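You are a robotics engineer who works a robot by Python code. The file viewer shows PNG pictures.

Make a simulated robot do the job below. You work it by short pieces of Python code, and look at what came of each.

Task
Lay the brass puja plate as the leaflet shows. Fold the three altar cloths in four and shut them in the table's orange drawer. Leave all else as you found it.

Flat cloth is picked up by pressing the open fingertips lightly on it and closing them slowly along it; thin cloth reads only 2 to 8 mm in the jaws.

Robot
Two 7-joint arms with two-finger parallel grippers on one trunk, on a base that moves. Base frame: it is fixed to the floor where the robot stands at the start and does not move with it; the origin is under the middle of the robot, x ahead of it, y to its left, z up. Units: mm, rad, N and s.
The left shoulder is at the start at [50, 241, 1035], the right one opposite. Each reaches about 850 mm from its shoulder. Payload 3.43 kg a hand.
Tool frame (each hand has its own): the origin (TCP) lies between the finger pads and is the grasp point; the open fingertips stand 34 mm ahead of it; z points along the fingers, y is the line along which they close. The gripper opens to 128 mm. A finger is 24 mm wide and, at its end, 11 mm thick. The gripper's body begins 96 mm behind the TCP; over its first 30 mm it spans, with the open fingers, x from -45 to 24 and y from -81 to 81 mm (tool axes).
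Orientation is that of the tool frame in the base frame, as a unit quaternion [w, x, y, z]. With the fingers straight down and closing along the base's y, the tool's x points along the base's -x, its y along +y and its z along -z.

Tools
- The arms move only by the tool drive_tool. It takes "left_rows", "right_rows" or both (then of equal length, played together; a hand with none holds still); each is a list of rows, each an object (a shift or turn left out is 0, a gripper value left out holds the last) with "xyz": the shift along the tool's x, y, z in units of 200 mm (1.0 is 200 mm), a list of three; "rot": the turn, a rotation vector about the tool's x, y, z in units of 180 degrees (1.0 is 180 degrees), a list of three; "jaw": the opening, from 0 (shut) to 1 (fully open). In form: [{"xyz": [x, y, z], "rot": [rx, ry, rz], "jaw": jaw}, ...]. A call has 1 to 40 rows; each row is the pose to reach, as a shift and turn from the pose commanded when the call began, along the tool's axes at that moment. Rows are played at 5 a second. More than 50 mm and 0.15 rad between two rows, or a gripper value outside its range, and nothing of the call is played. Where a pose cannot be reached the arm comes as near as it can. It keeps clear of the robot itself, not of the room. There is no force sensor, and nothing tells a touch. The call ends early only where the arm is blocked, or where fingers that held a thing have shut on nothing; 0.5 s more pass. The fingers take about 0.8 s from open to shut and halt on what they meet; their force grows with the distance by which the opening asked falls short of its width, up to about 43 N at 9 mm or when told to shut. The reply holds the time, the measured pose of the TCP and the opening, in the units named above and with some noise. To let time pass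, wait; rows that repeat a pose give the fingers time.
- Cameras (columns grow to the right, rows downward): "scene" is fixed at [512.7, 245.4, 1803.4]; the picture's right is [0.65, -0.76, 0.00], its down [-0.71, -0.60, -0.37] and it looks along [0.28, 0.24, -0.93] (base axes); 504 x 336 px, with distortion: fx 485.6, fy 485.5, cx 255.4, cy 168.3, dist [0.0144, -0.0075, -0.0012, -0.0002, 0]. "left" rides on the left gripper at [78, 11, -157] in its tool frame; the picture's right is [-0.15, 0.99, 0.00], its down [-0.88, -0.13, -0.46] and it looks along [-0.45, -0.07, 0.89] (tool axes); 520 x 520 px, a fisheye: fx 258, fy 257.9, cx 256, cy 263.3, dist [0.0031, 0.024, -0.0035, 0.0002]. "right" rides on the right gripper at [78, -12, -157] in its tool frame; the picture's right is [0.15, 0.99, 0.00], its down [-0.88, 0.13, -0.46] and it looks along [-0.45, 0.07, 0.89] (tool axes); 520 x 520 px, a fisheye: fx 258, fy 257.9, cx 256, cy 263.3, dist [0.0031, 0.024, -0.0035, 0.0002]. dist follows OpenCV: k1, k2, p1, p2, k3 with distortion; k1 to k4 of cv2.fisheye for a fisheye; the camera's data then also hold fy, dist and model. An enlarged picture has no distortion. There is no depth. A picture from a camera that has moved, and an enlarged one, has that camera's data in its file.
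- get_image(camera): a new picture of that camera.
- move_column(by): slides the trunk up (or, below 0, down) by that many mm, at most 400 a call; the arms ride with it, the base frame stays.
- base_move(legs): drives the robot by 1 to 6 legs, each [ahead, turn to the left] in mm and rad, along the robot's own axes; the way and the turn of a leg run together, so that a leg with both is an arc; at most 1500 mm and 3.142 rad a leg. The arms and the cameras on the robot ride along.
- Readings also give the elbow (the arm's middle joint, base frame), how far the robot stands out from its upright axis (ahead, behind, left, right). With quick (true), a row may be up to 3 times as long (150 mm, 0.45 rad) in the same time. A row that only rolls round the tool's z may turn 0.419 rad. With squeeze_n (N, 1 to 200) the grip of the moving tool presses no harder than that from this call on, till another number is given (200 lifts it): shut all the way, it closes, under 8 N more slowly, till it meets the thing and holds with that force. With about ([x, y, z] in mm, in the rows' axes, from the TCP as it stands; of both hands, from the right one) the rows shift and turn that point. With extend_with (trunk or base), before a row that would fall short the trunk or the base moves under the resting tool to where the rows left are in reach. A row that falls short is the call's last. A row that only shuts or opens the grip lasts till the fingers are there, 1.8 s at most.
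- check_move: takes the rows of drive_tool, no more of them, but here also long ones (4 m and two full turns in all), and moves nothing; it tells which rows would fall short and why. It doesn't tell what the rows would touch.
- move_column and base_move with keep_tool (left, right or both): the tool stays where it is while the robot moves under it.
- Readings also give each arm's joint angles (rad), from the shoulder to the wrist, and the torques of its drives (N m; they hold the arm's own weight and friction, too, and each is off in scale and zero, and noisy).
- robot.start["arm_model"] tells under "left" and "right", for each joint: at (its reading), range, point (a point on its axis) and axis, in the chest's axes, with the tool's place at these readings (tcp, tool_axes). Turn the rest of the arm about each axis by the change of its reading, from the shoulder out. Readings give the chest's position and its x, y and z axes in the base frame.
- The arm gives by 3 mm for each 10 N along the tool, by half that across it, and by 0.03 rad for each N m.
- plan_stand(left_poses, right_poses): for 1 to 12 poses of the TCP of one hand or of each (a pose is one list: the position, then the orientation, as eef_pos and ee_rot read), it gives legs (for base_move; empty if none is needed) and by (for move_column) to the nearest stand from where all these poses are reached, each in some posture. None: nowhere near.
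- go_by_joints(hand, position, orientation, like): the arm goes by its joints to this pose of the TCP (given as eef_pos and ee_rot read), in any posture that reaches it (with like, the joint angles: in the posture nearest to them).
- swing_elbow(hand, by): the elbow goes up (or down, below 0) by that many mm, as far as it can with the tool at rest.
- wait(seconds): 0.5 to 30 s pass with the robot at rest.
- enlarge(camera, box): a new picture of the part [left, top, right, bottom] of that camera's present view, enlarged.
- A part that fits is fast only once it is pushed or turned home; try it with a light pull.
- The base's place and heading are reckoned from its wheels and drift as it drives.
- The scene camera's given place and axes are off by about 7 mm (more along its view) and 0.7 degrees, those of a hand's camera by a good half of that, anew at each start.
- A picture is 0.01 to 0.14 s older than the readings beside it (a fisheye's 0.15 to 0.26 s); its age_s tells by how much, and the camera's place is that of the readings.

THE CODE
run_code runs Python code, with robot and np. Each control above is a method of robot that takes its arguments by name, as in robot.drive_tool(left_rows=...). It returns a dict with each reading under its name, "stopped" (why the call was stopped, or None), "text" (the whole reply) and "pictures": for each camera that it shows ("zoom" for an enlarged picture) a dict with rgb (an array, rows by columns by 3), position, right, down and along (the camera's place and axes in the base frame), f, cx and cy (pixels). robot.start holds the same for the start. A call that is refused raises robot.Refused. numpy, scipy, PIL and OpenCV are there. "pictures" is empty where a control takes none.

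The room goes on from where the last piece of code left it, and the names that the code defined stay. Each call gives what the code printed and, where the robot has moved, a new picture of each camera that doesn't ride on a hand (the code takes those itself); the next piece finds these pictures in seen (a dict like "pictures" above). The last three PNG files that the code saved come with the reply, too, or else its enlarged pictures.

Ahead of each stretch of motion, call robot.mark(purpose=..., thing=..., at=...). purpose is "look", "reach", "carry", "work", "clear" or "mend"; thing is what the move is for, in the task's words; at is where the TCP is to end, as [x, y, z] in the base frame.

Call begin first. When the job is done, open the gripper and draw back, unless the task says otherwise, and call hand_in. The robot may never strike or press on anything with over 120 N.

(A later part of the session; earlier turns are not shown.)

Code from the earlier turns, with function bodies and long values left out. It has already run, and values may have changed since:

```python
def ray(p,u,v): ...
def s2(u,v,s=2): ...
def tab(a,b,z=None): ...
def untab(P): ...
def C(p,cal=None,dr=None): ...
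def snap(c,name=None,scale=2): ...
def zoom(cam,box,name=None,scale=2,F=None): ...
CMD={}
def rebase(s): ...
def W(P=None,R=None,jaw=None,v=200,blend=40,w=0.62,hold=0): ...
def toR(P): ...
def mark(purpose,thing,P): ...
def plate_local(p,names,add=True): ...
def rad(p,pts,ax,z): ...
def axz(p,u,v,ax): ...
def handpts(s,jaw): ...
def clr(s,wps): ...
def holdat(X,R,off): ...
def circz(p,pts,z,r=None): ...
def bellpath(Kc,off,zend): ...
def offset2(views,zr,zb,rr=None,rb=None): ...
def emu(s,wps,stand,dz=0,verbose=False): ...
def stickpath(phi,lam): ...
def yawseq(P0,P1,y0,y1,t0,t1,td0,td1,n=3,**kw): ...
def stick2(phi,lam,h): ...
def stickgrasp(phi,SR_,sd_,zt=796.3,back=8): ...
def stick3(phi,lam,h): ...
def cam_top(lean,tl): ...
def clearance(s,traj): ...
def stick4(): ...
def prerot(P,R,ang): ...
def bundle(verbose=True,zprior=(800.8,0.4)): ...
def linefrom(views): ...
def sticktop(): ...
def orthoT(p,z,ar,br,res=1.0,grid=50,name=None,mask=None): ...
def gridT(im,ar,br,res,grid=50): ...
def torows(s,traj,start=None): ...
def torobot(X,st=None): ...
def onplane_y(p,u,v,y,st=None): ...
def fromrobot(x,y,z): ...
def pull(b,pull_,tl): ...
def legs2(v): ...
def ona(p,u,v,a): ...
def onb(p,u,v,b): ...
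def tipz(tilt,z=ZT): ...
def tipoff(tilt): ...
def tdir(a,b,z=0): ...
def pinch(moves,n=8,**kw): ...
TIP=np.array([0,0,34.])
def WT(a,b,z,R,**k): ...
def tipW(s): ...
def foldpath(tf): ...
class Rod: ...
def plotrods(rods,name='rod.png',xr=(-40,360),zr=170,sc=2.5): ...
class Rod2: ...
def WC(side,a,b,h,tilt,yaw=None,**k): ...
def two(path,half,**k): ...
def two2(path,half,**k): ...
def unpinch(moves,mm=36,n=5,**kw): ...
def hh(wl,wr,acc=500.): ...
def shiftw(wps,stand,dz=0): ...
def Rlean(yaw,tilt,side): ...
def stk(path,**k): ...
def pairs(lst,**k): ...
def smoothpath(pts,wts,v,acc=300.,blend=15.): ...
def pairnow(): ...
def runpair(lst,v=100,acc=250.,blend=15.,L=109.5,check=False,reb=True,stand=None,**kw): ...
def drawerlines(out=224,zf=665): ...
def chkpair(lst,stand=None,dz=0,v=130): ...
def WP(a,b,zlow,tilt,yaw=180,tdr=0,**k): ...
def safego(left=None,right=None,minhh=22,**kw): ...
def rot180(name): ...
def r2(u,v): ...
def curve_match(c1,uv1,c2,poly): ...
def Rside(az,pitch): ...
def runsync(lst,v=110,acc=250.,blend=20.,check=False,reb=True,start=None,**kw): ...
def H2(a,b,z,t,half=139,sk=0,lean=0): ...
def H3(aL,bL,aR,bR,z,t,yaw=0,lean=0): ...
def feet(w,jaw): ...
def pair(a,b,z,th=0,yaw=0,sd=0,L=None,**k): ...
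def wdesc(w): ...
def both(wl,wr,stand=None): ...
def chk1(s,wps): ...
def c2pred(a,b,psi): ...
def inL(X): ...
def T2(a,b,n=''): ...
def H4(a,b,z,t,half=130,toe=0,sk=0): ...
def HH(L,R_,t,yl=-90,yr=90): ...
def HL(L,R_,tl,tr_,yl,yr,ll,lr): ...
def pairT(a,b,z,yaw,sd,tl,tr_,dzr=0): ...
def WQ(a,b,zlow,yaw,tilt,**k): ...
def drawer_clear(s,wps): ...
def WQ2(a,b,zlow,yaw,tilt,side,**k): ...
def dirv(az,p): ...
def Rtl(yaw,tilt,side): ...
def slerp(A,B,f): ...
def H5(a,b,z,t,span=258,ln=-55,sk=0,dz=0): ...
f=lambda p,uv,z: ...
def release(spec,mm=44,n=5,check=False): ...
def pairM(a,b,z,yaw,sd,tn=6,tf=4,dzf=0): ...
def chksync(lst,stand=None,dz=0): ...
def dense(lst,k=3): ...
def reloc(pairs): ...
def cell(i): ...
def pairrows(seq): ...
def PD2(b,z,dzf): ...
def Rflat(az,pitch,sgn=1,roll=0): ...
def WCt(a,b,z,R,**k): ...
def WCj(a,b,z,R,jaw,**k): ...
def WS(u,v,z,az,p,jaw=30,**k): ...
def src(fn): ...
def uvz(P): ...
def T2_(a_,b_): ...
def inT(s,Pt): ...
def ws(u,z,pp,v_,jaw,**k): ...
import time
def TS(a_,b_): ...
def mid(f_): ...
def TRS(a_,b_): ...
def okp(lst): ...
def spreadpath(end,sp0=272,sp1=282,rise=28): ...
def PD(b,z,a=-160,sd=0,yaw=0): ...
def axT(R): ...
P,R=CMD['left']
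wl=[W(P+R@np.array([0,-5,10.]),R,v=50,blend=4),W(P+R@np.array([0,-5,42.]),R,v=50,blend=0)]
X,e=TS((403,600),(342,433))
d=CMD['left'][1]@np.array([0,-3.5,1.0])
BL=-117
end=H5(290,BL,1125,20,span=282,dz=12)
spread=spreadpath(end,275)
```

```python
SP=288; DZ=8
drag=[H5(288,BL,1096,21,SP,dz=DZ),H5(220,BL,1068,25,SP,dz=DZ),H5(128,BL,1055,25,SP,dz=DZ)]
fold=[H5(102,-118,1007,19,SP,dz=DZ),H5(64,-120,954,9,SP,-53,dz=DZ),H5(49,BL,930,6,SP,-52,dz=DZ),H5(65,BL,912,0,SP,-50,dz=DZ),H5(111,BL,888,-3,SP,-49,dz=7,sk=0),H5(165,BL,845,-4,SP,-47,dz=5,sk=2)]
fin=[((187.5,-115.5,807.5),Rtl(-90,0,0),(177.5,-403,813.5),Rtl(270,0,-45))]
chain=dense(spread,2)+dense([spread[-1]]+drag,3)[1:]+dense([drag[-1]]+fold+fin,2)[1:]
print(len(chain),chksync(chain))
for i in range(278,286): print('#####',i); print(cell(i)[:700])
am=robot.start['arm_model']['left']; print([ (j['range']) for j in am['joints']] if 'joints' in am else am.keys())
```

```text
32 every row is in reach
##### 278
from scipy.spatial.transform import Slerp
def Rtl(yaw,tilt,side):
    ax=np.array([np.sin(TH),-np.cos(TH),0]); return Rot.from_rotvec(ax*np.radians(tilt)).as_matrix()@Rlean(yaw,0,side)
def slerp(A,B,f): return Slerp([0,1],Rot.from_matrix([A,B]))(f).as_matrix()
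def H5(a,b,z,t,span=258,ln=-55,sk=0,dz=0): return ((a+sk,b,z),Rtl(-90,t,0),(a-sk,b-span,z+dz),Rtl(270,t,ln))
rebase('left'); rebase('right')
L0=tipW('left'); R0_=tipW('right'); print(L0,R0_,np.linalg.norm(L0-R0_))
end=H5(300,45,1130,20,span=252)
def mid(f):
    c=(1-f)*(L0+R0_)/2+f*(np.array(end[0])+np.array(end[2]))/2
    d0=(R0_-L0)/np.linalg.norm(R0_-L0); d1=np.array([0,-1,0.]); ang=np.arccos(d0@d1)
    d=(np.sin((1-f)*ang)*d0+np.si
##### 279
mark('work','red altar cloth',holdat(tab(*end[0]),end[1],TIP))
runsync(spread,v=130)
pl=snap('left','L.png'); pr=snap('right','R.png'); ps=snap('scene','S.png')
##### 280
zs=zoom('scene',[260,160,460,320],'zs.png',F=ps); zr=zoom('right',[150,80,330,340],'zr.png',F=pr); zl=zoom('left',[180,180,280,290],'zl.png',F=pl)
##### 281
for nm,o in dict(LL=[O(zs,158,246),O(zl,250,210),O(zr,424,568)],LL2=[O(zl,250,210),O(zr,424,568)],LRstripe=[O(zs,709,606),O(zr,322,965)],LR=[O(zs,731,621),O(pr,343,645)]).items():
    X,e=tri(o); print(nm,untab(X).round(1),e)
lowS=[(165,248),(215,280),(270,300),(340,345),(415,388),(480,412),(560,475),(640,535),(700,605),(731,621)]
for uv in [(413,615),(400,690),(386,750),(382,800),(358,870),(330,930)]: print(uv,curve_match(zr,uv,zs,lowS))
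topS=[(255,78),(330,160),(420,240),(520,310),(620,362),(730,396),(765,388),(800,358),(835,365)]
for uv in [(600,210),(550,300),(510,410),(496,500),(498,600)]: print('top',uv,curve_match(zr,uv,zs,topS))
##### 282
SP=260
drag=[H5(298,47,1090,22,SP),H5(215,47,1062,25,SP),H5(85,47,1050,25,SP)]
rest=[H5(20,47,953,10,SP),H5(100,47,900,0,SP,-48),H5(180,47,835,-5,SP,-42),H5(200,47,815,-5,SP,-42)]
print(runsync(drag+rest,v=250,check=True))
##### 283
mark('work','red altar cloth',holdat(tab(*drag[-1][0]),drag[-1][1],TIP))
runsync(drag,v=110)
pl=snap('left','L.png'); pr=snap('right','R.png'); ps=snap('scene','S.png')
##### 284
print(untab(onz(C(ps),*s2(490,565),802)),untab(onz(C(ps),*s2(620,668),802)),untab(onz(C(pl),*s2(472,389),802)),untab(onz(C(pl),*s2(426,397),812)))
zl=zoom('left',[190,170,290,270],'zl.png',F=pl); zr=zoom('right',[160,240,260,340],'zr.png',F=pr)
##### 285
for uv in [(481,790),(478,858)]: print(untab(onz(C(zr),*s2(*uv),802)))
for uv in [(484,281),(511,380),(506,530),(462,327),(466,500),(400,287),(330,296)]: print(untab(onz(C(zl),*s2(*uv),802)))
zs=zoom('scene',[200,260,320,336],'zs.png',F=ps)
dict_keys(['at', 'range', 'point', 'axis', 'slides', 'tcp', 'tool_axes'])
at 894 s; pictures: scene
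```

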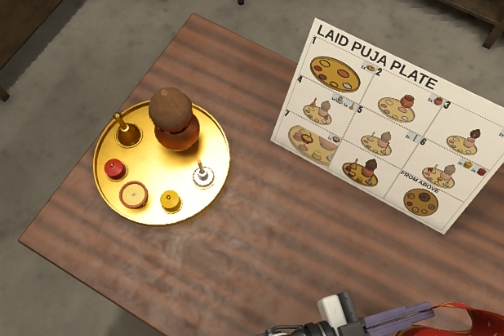

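```python
mark('mend','red altar cloth',holdat(tab(*end[0]),end[1],TIP))
runsync(spread,v=120)
time.sleep(3.5)
pl=snap('left'); pr=snap('right'); ps=snap('scene')
zs=zoom('scene',[330,220,504,336],'zs.png',F=ps); zr=zoom('right',[120,70,380,330],'zr.png',F=pr); zl=zoom('left',[170,150,310,290],'zl.png',F=pl)
```

```text
span 272..292 hands 229 {'left': {'table': 69.2}, 'right': {}}
21 rows; every row is in reach
t 898.7 21 rows
left tab [ 277.7 -116.7 1156.6] err [ 0.7 -0.2  0.3] rot err 0.0067 open 1.9 q [1.74, 0.14, -1.12, 0.9, 1.16, -1.77, -0.92] elb [-1.000e+00  4.500e+01  1.244e+03]
right tab [ 283.1 -426.3 1154.2] err [ 0.4 -0.5  1.1] rot err 0.0064 open 1.9 q [1.75, 0.67, -1.58, 0.78, -0.61, 1.37, -1.64] elb [ -48. -641. 1228.]
at 900 s; pictures: scene, zs.png, zr.png, zl.png
```

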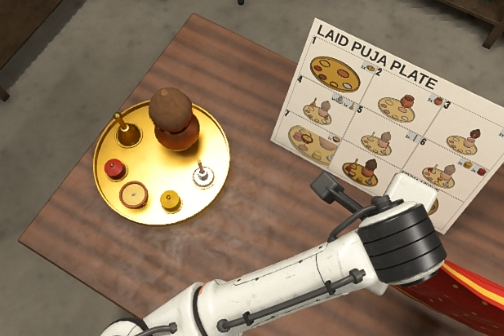

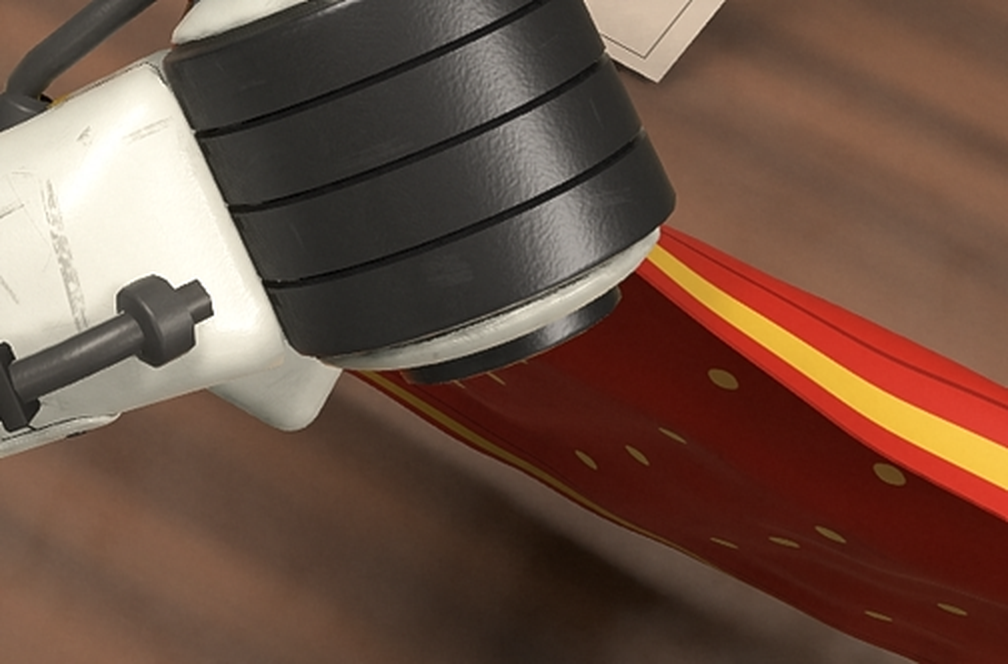

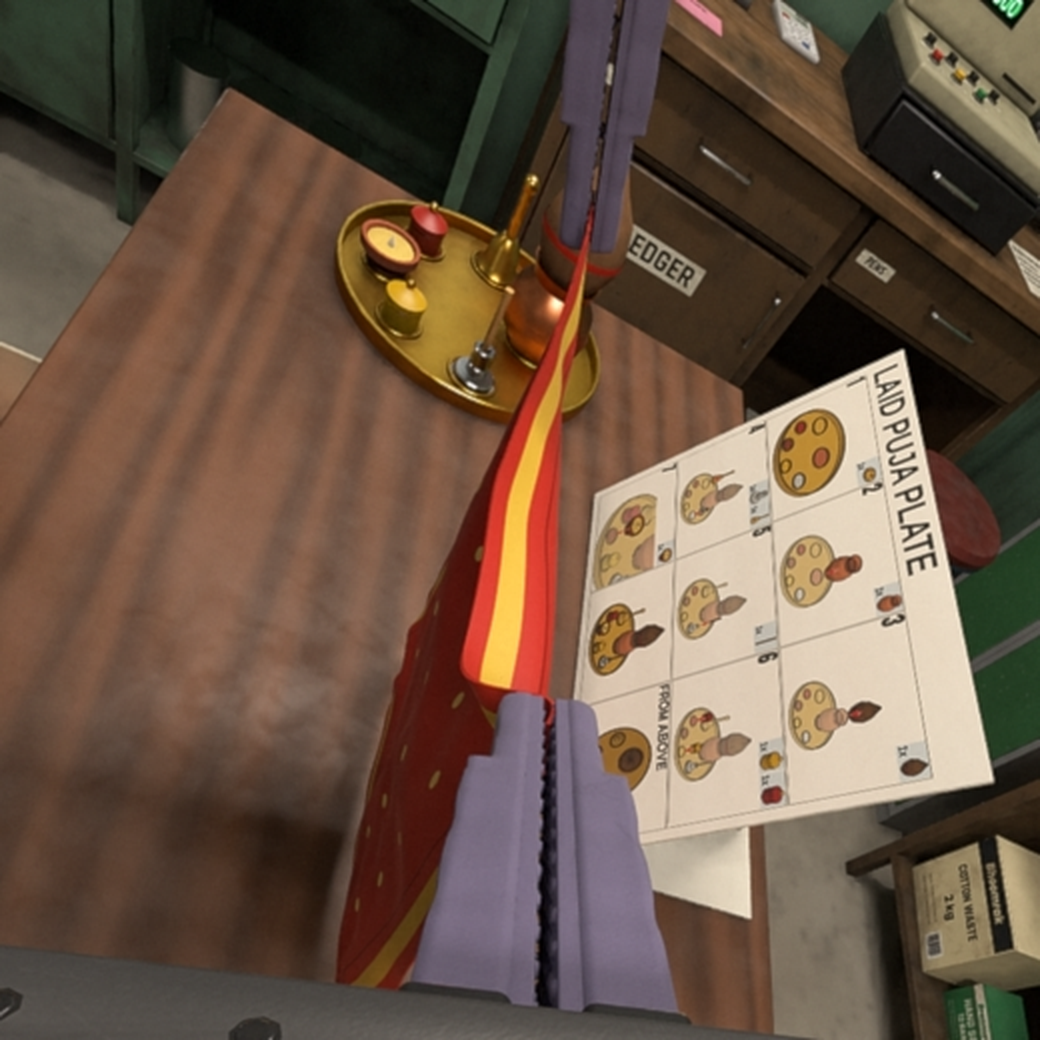

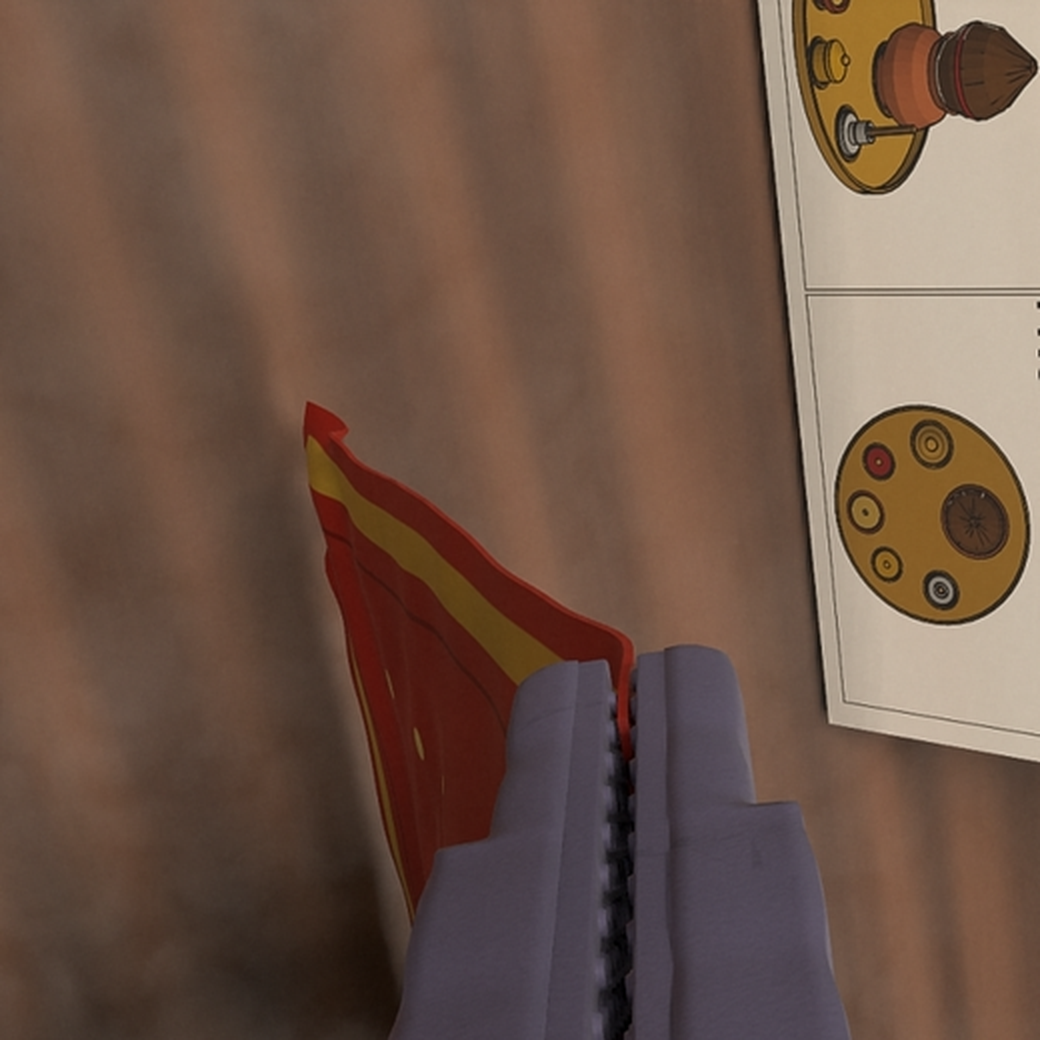

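```python
print('LL',f(zl,(308,402),832),T2_((308,402),(412,628)))
bR=[(412,628),(395,680),(380,740),(366,790),(355,860),(340,950),(337,980)]
for uv in [(400,410),(480,452),(600,515),(700,565),(800,612),(900,660)]: print(curve_match(C(zs),uv,C(zr),bR))
SP=287; DZ=8
drag=[H5(288,BL,1096,21,SP,dz=DZ),H5(220,BL,1068,25,SP,dz=DZ),H5(128,BL,1055,25,SP,dz=DZ)]
```

```text
LL [ 299.5 -125.1  832. ] (array([ 299.8, -125.9,  828. ]), 0.2)
(array([ 295.7, -232.2,  820. ]), 0.1, array([378., 746.]))
(array([ 292.3, -257.9,  837.7]), 0.1, array([373., 765.]))
(array([ 290.3, -297.3,  851.3]), 0.0, array([363., 808.]))
(array([ 292.9, -332.6,  848.9]), 0.0, array([355., 860.]))
(array([ 291.3, -360.7,  865.9]), 0.0, array([349., 894.]))
(array([ 291.4, -390.4,  874.8]), 0.0, array([342., 939.]))
at 900 s; pictures: none, as the robot has not moved
```

```python
z_=zoom('left',[200,195,260,255],'zl.png',F=pl); z2_=zoom('right',[195,195,265,325],'zr.png',F=pr)
for uv,z in [((308,437),838),((312,487),848),((333,537),858)]: print(f(zl,uv,z))
c=C(zl)
for uv in [(345,432),(400,478),(470,532),(550,596),(610,625)]:
    o,d=ray(c,*s2(*uv)); print(uv,[untab(o+d*((a-untab(o)[0])/(untab(o+d)-untab(o))[0])).round(1).tolist() for a in (296,302)])
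```

```text
[ 296.5 -132.8  838. ]
[ 293.1 -143.6  848. ]
[ 294.1 -155.2  858. ]
(345, 432) [[296.0, -118.9, 907.9], [302.0, -127.4, 867.7]]
(400, 478) [[296.0, -117.8, 965.6], [302.0, -126.3, 931.3]]
(470, 532) [[296.0, -115.8, 1021.8], [302.0, -124.0, 993.0]]
(550, 596) [[296.0, -114.5, 1068.9], [302.0, -122.6, 1044.9]]
(610, 625) [[296.0, -110.6, 1098.1], [302.0, -118.3, 1077.0]]
at 900 s; pictures: zl.png, zr.png
```

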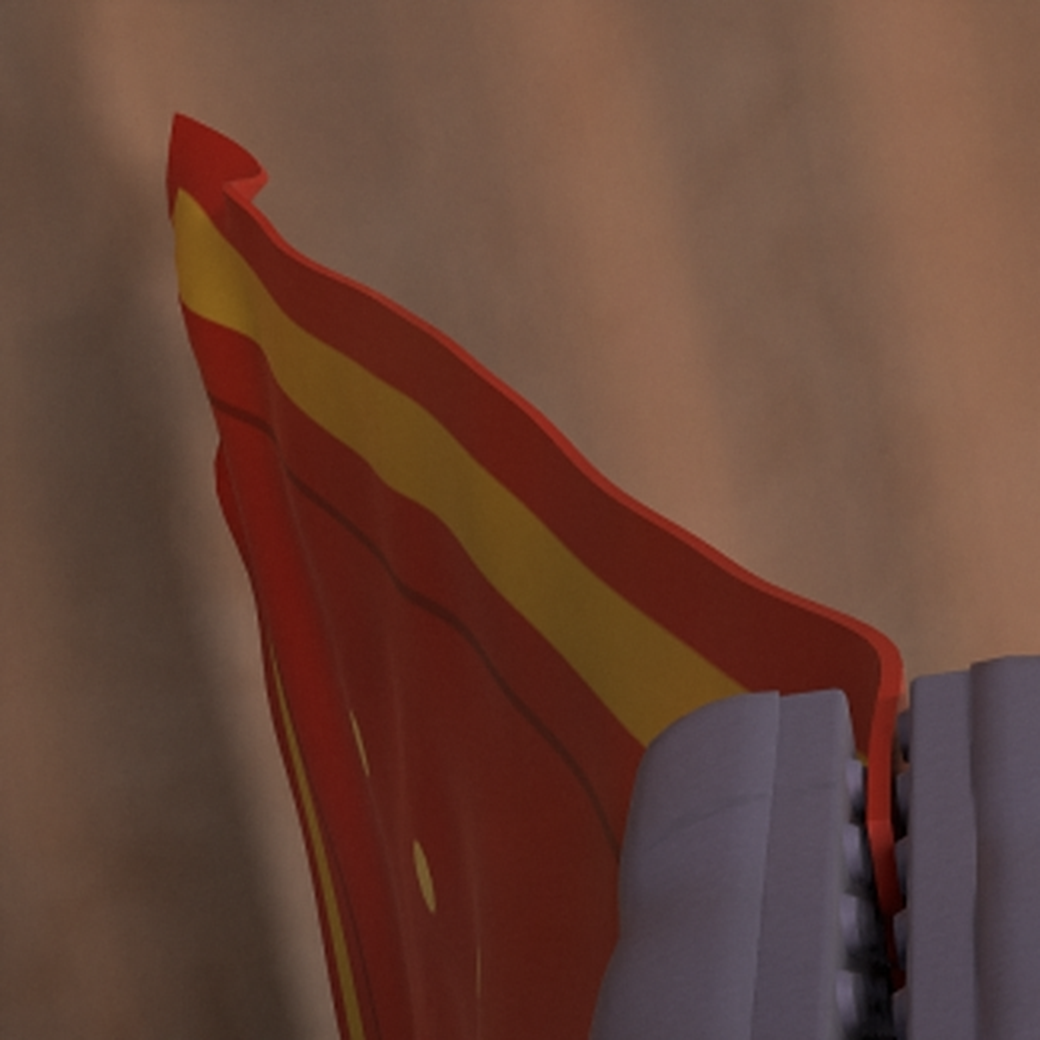

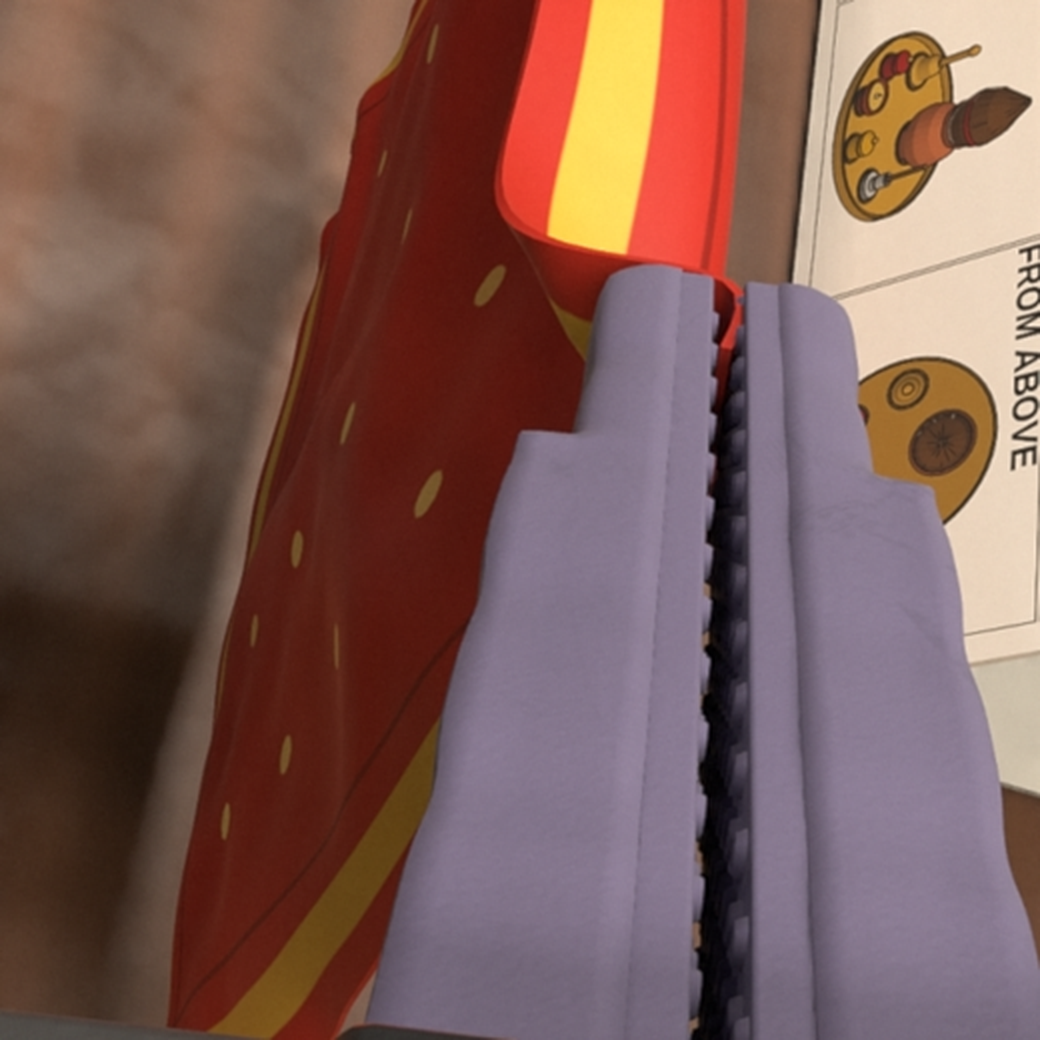

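```python
SP=287; DZ=-1
drag=[H5(289,BL,1112,20,SP,dz=DZ),H5(287,BL,1094,21,SP,dz=DZ),H5(220,BL,1066,25,SP,dz=DZ),H5(128,BL,1053,25,SP,dz=DZ)]
mark('work','red altar cloth',holdat(tab(*drag[-1][0]),drag[-1][1],TIP))
runsync(drag,v=90)
pl=snap('left'); pr=snap('right'); ps=snap('scene'); zl=zoom('left',[170,150,310,290],'zl.png',F=pl); zr=zoom('right',[130,70,390,330],'zr.png',F=pr); zs=zoom('scene',[290,270,420,336],'zs.png',F=ps)
```

```text
span 283..287 hands 256 {'left': {}, 'right': {}}
14 rows; every row is in reach
t 902.9 14 rows
left tab [ 113.4 -117.  1084.1] err [ 0.2  0.  -0.3] rot err 0.0092 open 1.9 q [1.65, 0.54, -1.28, 1.95, 1.33, -1.76, -0.25] elb [ -31.  163. 1212.]
right tab [ 119.7 -432.9 1070.2] err [-0.1  1.  -0.5] rot err 0.0046 open 1.9 q [1.63, 1.31, -1.61, 1.81, -0.71, 0.92, -1.58] elb [-199. -759. 1189.]
at 903 s; pictures: scene, zl.png, zr.png, zs.png
```

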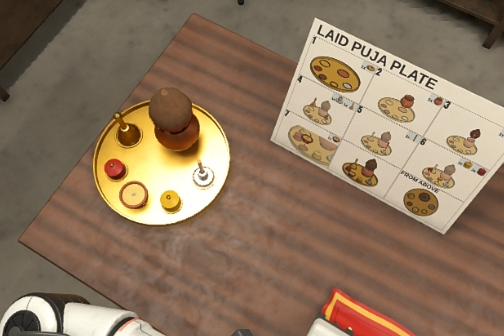

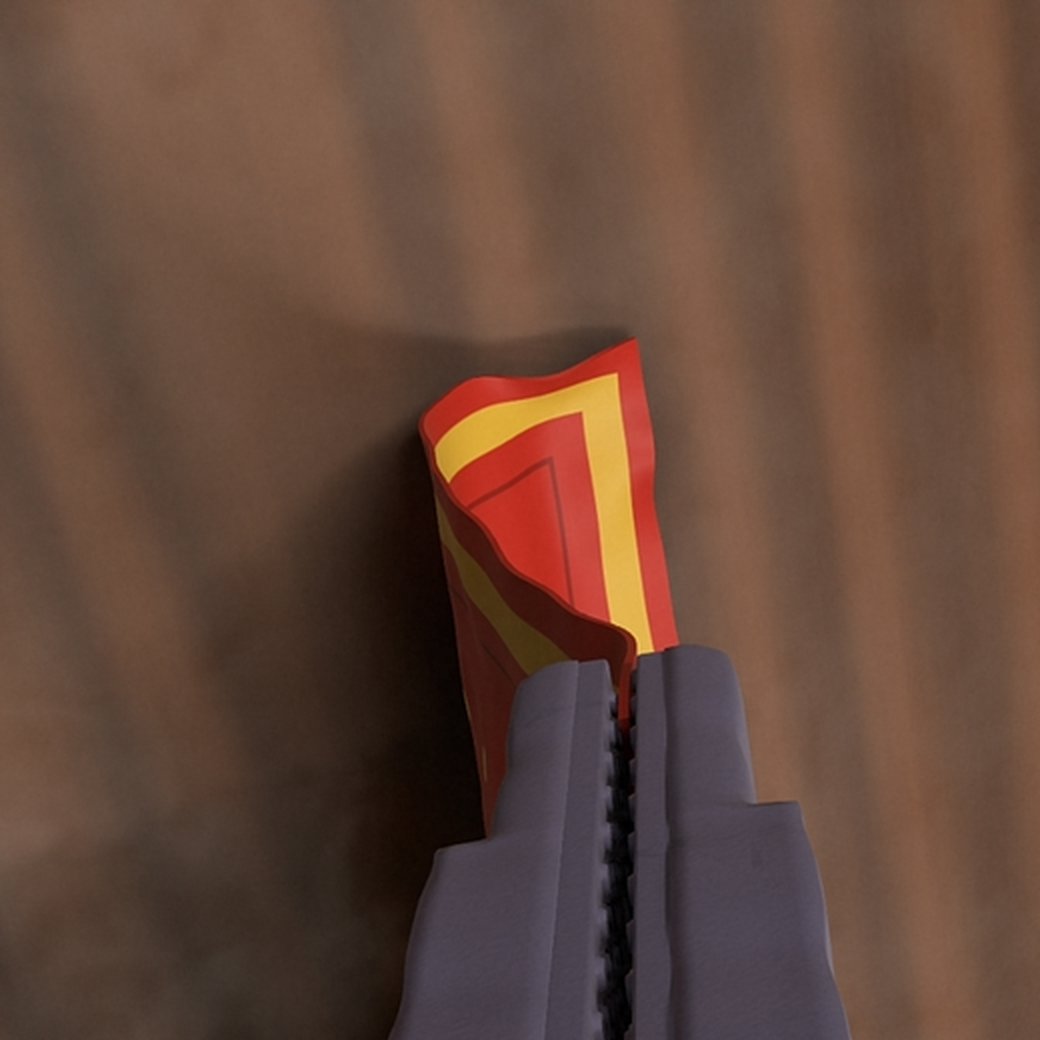

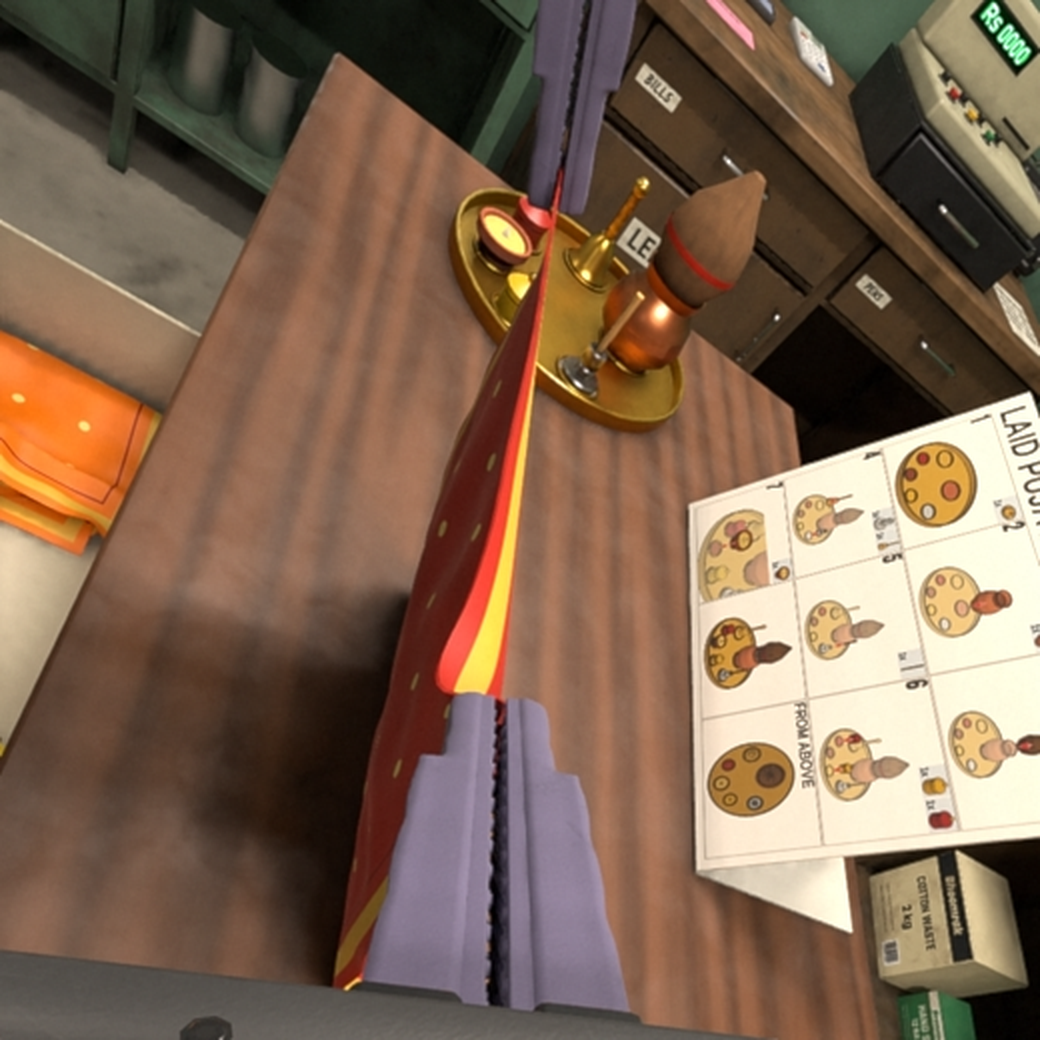

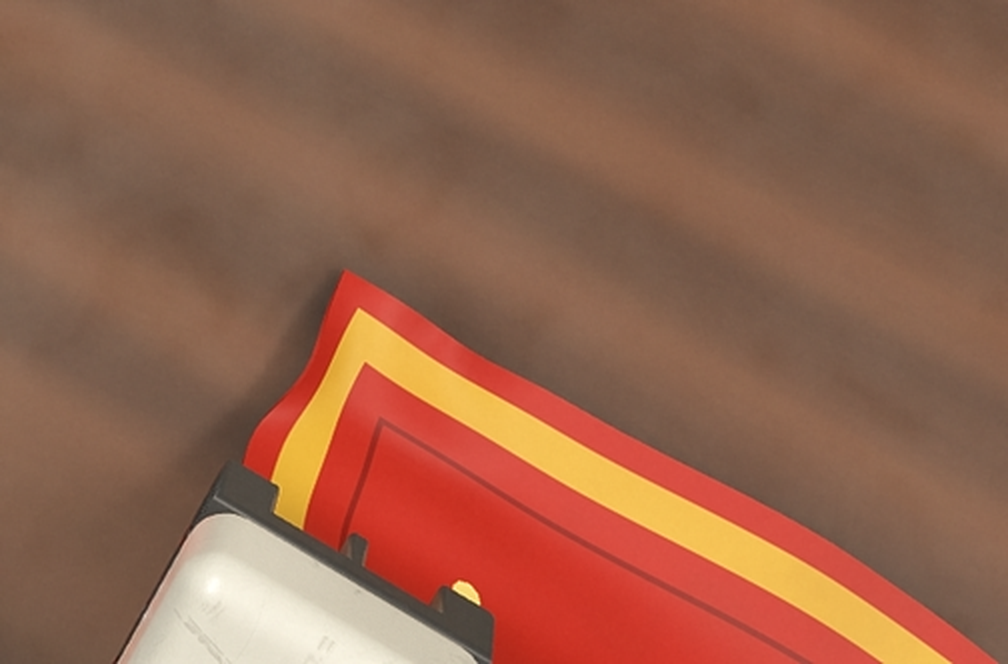

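```python
print('LL',TS((637,337),(345,269)),f(zl,(637,337),801),'line',TS((551,459),(381,419)),f(zl,(551,459),803))
print('edge zl',[f(zl,uv,801).tolist() for uv in[(655,440),(655,510),(678,640)]])
print('edge zs',[f(zs,uv,801).tolist() for uv in[(345,269),(480,358),(660,450),(820,537),(995,662)]])
print('right side',f(zr,(335,985),802),f(zr,(362,978),801))
zo_c=zoom('right',[120,180,190,250],'zo.png',F=pr)
```

```text
LL (array([ 240.8, -121.9,  806.1]), 2.5) [ 241.6 -125.1  801. ] line (array([ 211.3, -146.5,  808. ]), 2.5) [ 211.3 -149.7  803. ]
edge zl [[242.3, -152.7, 801.0], [239.1, -171.5, 801.0], [240.0, -210.1, 801.0]]
edge zs [[243.2, -120.1, 801.0], [240.7, -160.5, 801.0], [243.5, -210.4, 801.0], [244.8, -254.6, 801.0], [239.6, -305.1, 801.0]]
right side [ 179.2 -421.1  802. ] [ 194.3 -413.8  801. ]
at 903 s; pictures: zo.png
```

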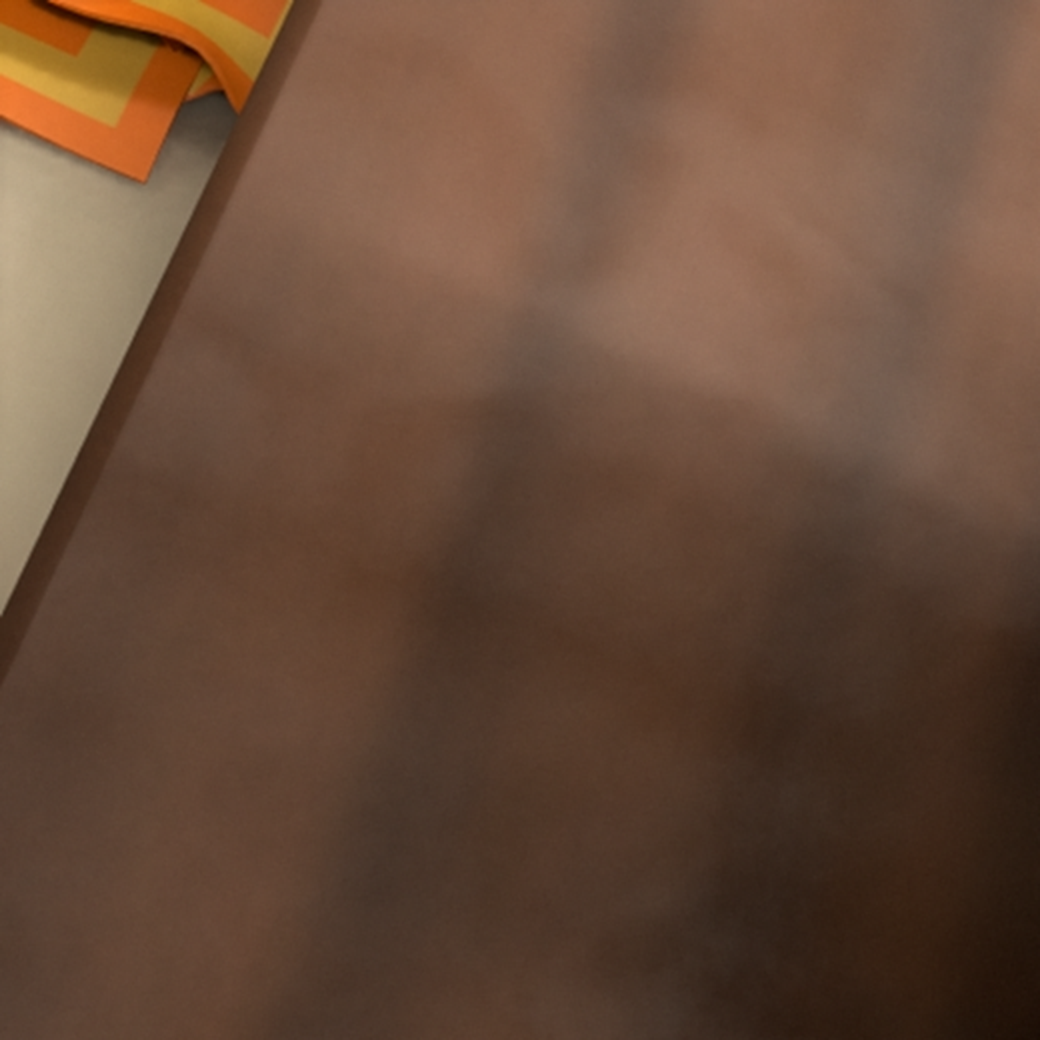

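```python
zo_c=zoom('right',[95,150,155,210],'zo.png',F=pr)
```

```text
at 903 s; pictures: zo.png
```

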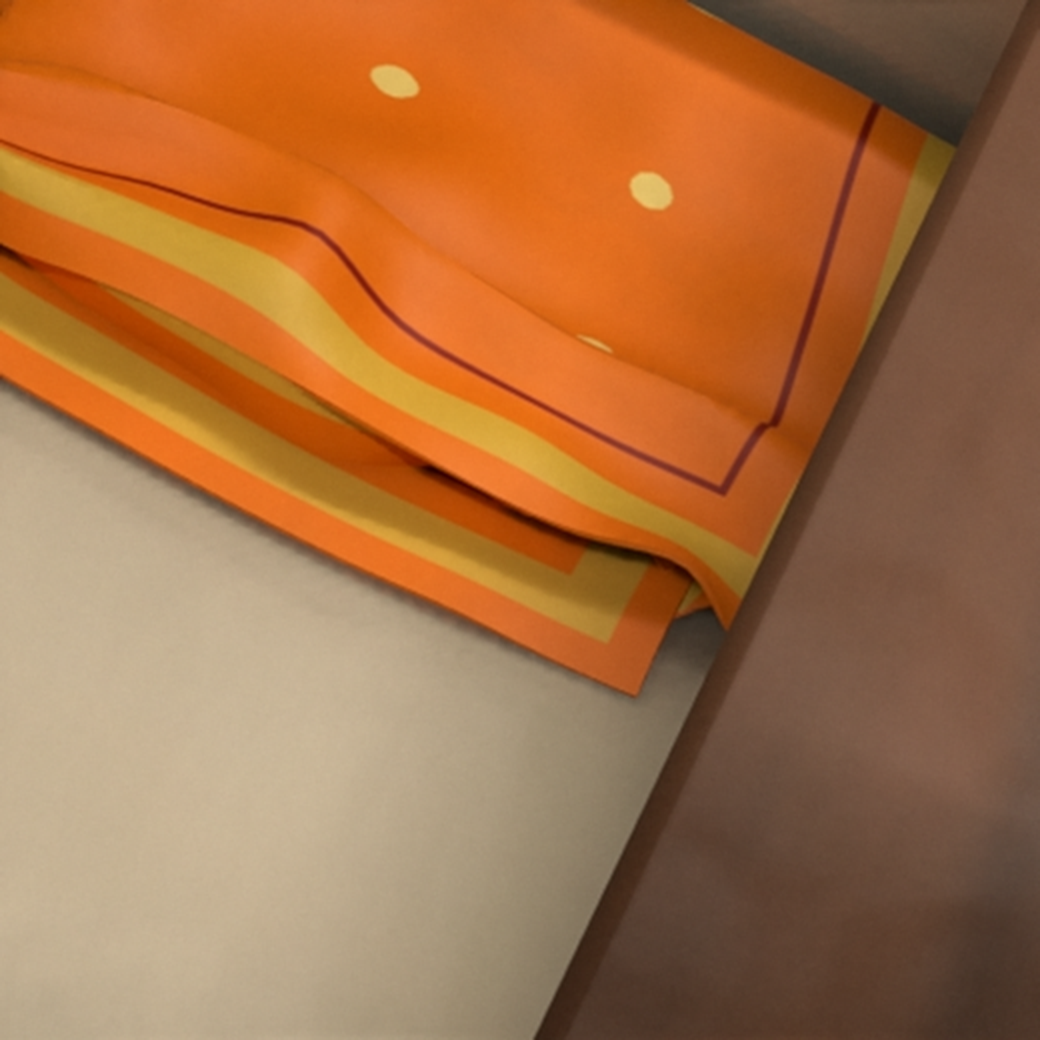

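```python
BL=-133; SP=287; DZ=-1
fold=[H5(112,-129,1046,24,SP,dz=DZ),H5(104,BL,1004,19,SP,dz=DZ),H5(74,BL,952,9,SP,-53,dz=DZ),H5(59,BL,928,6,SP,-52,dz=DZ)]
mark('work','red altar cloth',holdat(tab(200,BL,808),Rtl(-90,0,0),TIP))
runsync(fold,v=90,blend=12)
pl=snap('left'); pr=snap('right'); ps=snap('scene'); zl=zoom('left',[190,130,390,330],'zl.png',F=pl); zr=zoom('right',[150,70,410,330],'zr.png',F=pr); zs=zoom('scene',[290,270,420,336],'zs.png',F=ps)
```

```text
span 287..288 hands 264 {'left': {}, 'right': {}}
12 rows; every row is in reach
t 906.0 12 rows
left tab [  55.6 -133.4  962.4] err [-0.2  0.3 -0.6] rot err 0.011 open 1.9 q [1.43, 0.5, -1.37, 1.92, 1.4, -1.72, -0.19] elb [ -26.  151. 1148.]
right tab [  56.2 -446.5  947.4] err [ 0.6 -0.2  0.4] rot err 0.0022 open 1.9 q [1.43, 1.35, -1.71, 1.84, -0.74, 0.94, -1.53] elb [-211. -763. 1169.]
at 907 s; pictures: scene, zl.png, zr.png, zs.png
```

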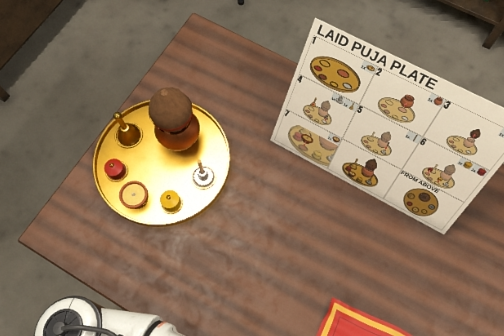

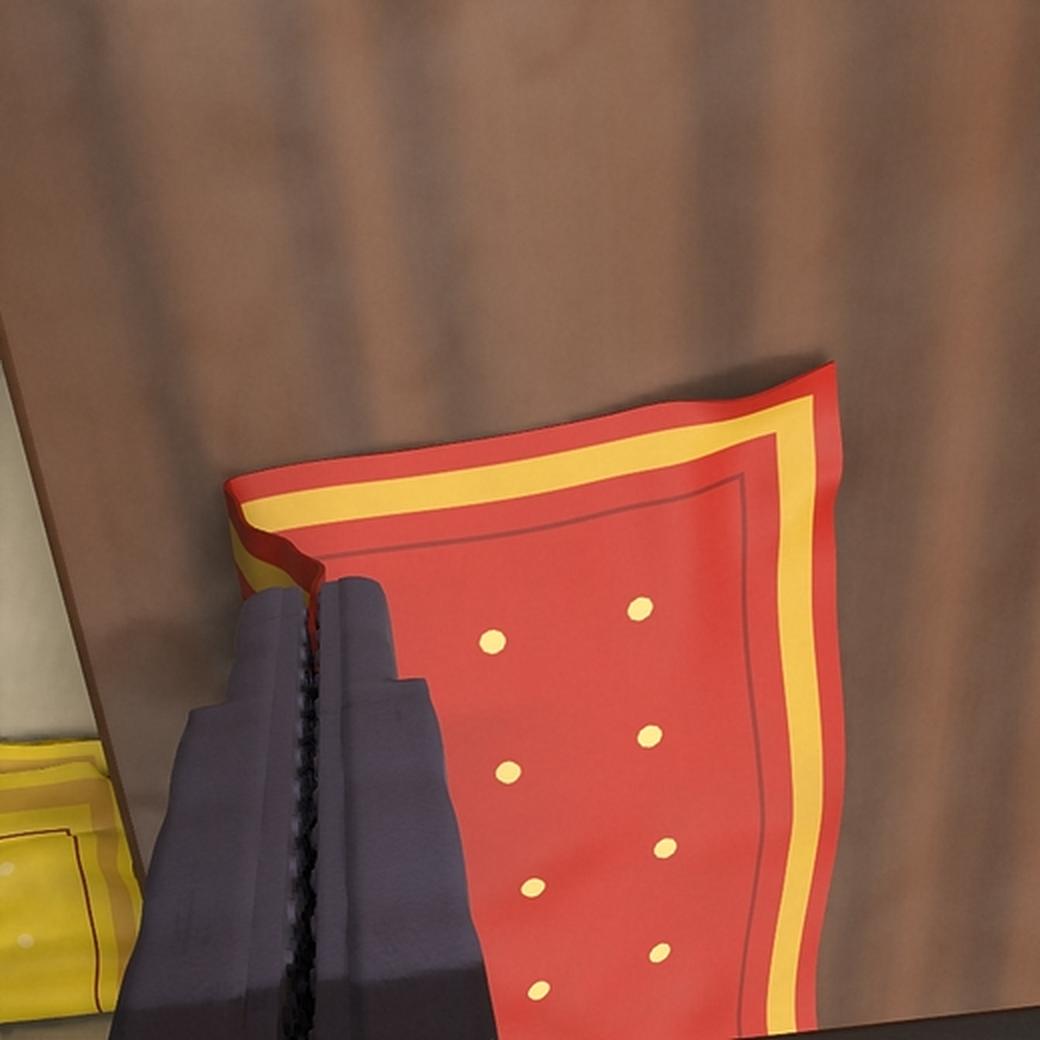

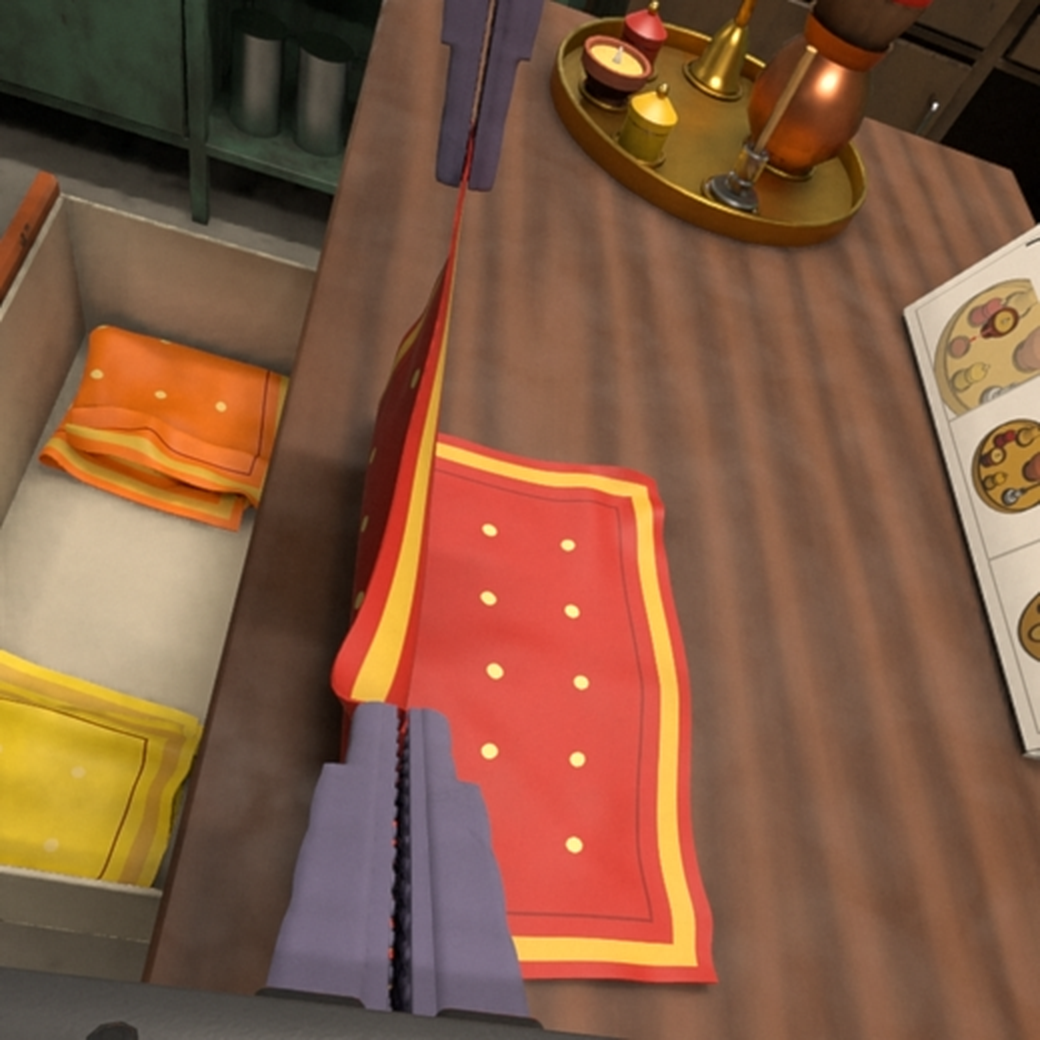

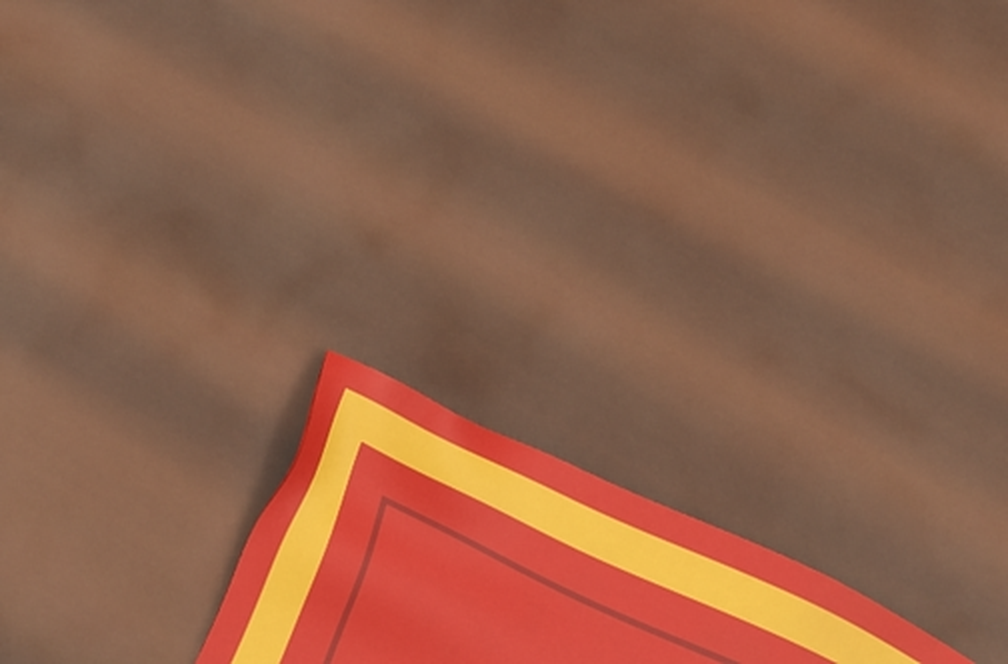

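```python
print('LL',T2_((834,360),(655,478)),'line',T2_((742,474),(616,506)))
for a_,b_ in [((640,608),(568,545)),((650,736),(572,611)),((665,847),(581,682)),((660,952),(577,759)),((492,641),(489,530)),((508,772),(488,598)),((533,887),(495,671)),((539,990),(489,751))]: print(T2_(a_,b_))
print('dot',f(zr,(574,845),801),'LR',f(zr,(717,982),801),'line',f(zr,(651,920),801),'right edge',f(zr,(620,980),801),f(zr,(525,979),801))
print('left edge',[f(zl,uv,801).tolist() for uv in [(670,402),(560,423),(430,447),(300,462)]])
print('far edge',[f(zr,uv,801).tolist() for uv in [(662,520),(675,600),(690,690),(692,800),(700,880)]])
```

```text
LL (array([ 219.5, -128.9,  806.1]), 0.9) line (array([ 194.3, -158.3,  803.7]), 0.4)
(array([ 164.1, -196.6,  801.6]), 0.7)
(array([ 166.9, -243.4,  801.1]), 0.6)
(array([ 171.9, -289.2,  801.1]), 0.7)
(array([ 169.7, -335.8,  800.9]), 0.5)
(array([ 116.9, -199.3,  801.1]), 0.6)
(array([ 118.7, -247.7,  801. ]), 0.6)
(array([ 124.1, -295. ,  802.6]), 0.7)
(array([ 123.4, -342. ,  802.5]), 0.5)
dot [ 168.6 -382.6  801. ] LR [ 238.4 -437.7  801. ] line [ 206.7 -413.4  801. ] right edge [ 190.3 -443.5  801. ] [ 145.9 -449.3  801. ]
left edge [[173.2, -134.2, 801.0], [140.9, -134.9, 801.0], [103.0, -135.6, 801.0], [65.6, -133.6, 801.0]]
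far edge [[226.6, -156.6, 801.0], [231.4, -217.6, 801.0], [236.5, -278.7, 801.0], [232.7, -346.3, 801.0], [233.7, -389.1, 801.0]]
at 907 s; pictures: none, as the robot has not moved
```

```python
BL=-141; SP=287
fold=[H5(76,-137,910,0,SP,-50,dz=1,sk=-2),H5(122,-140,885,-3,SP,-49,dz=3,sk=-4),H5(178,BL,845,-4,SP,-47,dz=4,sk=-4)]
print(chksync(dense([H5(59,-133,928,6,SP,-52,dz=-1)]+fold+[((198,-142,807.5),Rtl(-90,0,0),(204,-429,813.5),Rtl(270,0,-45))])))
mark('work','red altar cloth',holdat(tab(198,BL,808),Rtl(-90,0,0),TIP))
runsync(fold,v=90,blend=12)
pl=snap('left'); pr=snap('right'); ps=snap('scene'); zl=zoom('left',[130,130,330,330],'zl.png',F=pl); zr=zoom('right',[120,70,380,330],'zr.png',F=pr)
```

```text
every row is in reach
span 286..287 hands 261 {'left': {'table': 44.5}, 'right': {'table': 39.8}}
12 rows; every row is in reach
t 909.5 12 rows
left tab [ 176.8 -141.5  879.5] err [-0.5  0.4 -0.6] rot err 0.0072 open 1.9 q [1.36, 0.22, -1.44, 1.11, 1.4, -1.6, -0.71] elb [  -3.   68. 1123.]
right tab [ 183.9 -452.6  873. ] err [-0.2 -0.3 -0.9] rot err 0.0017 open 1.9 q [1.36, 0.81, -1.73, 1.02, -0.65, 1.22, -1.62] elb [ -76. -674. 1133.]
at 910 s; pictures: scene, zl.png, zr.png
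```

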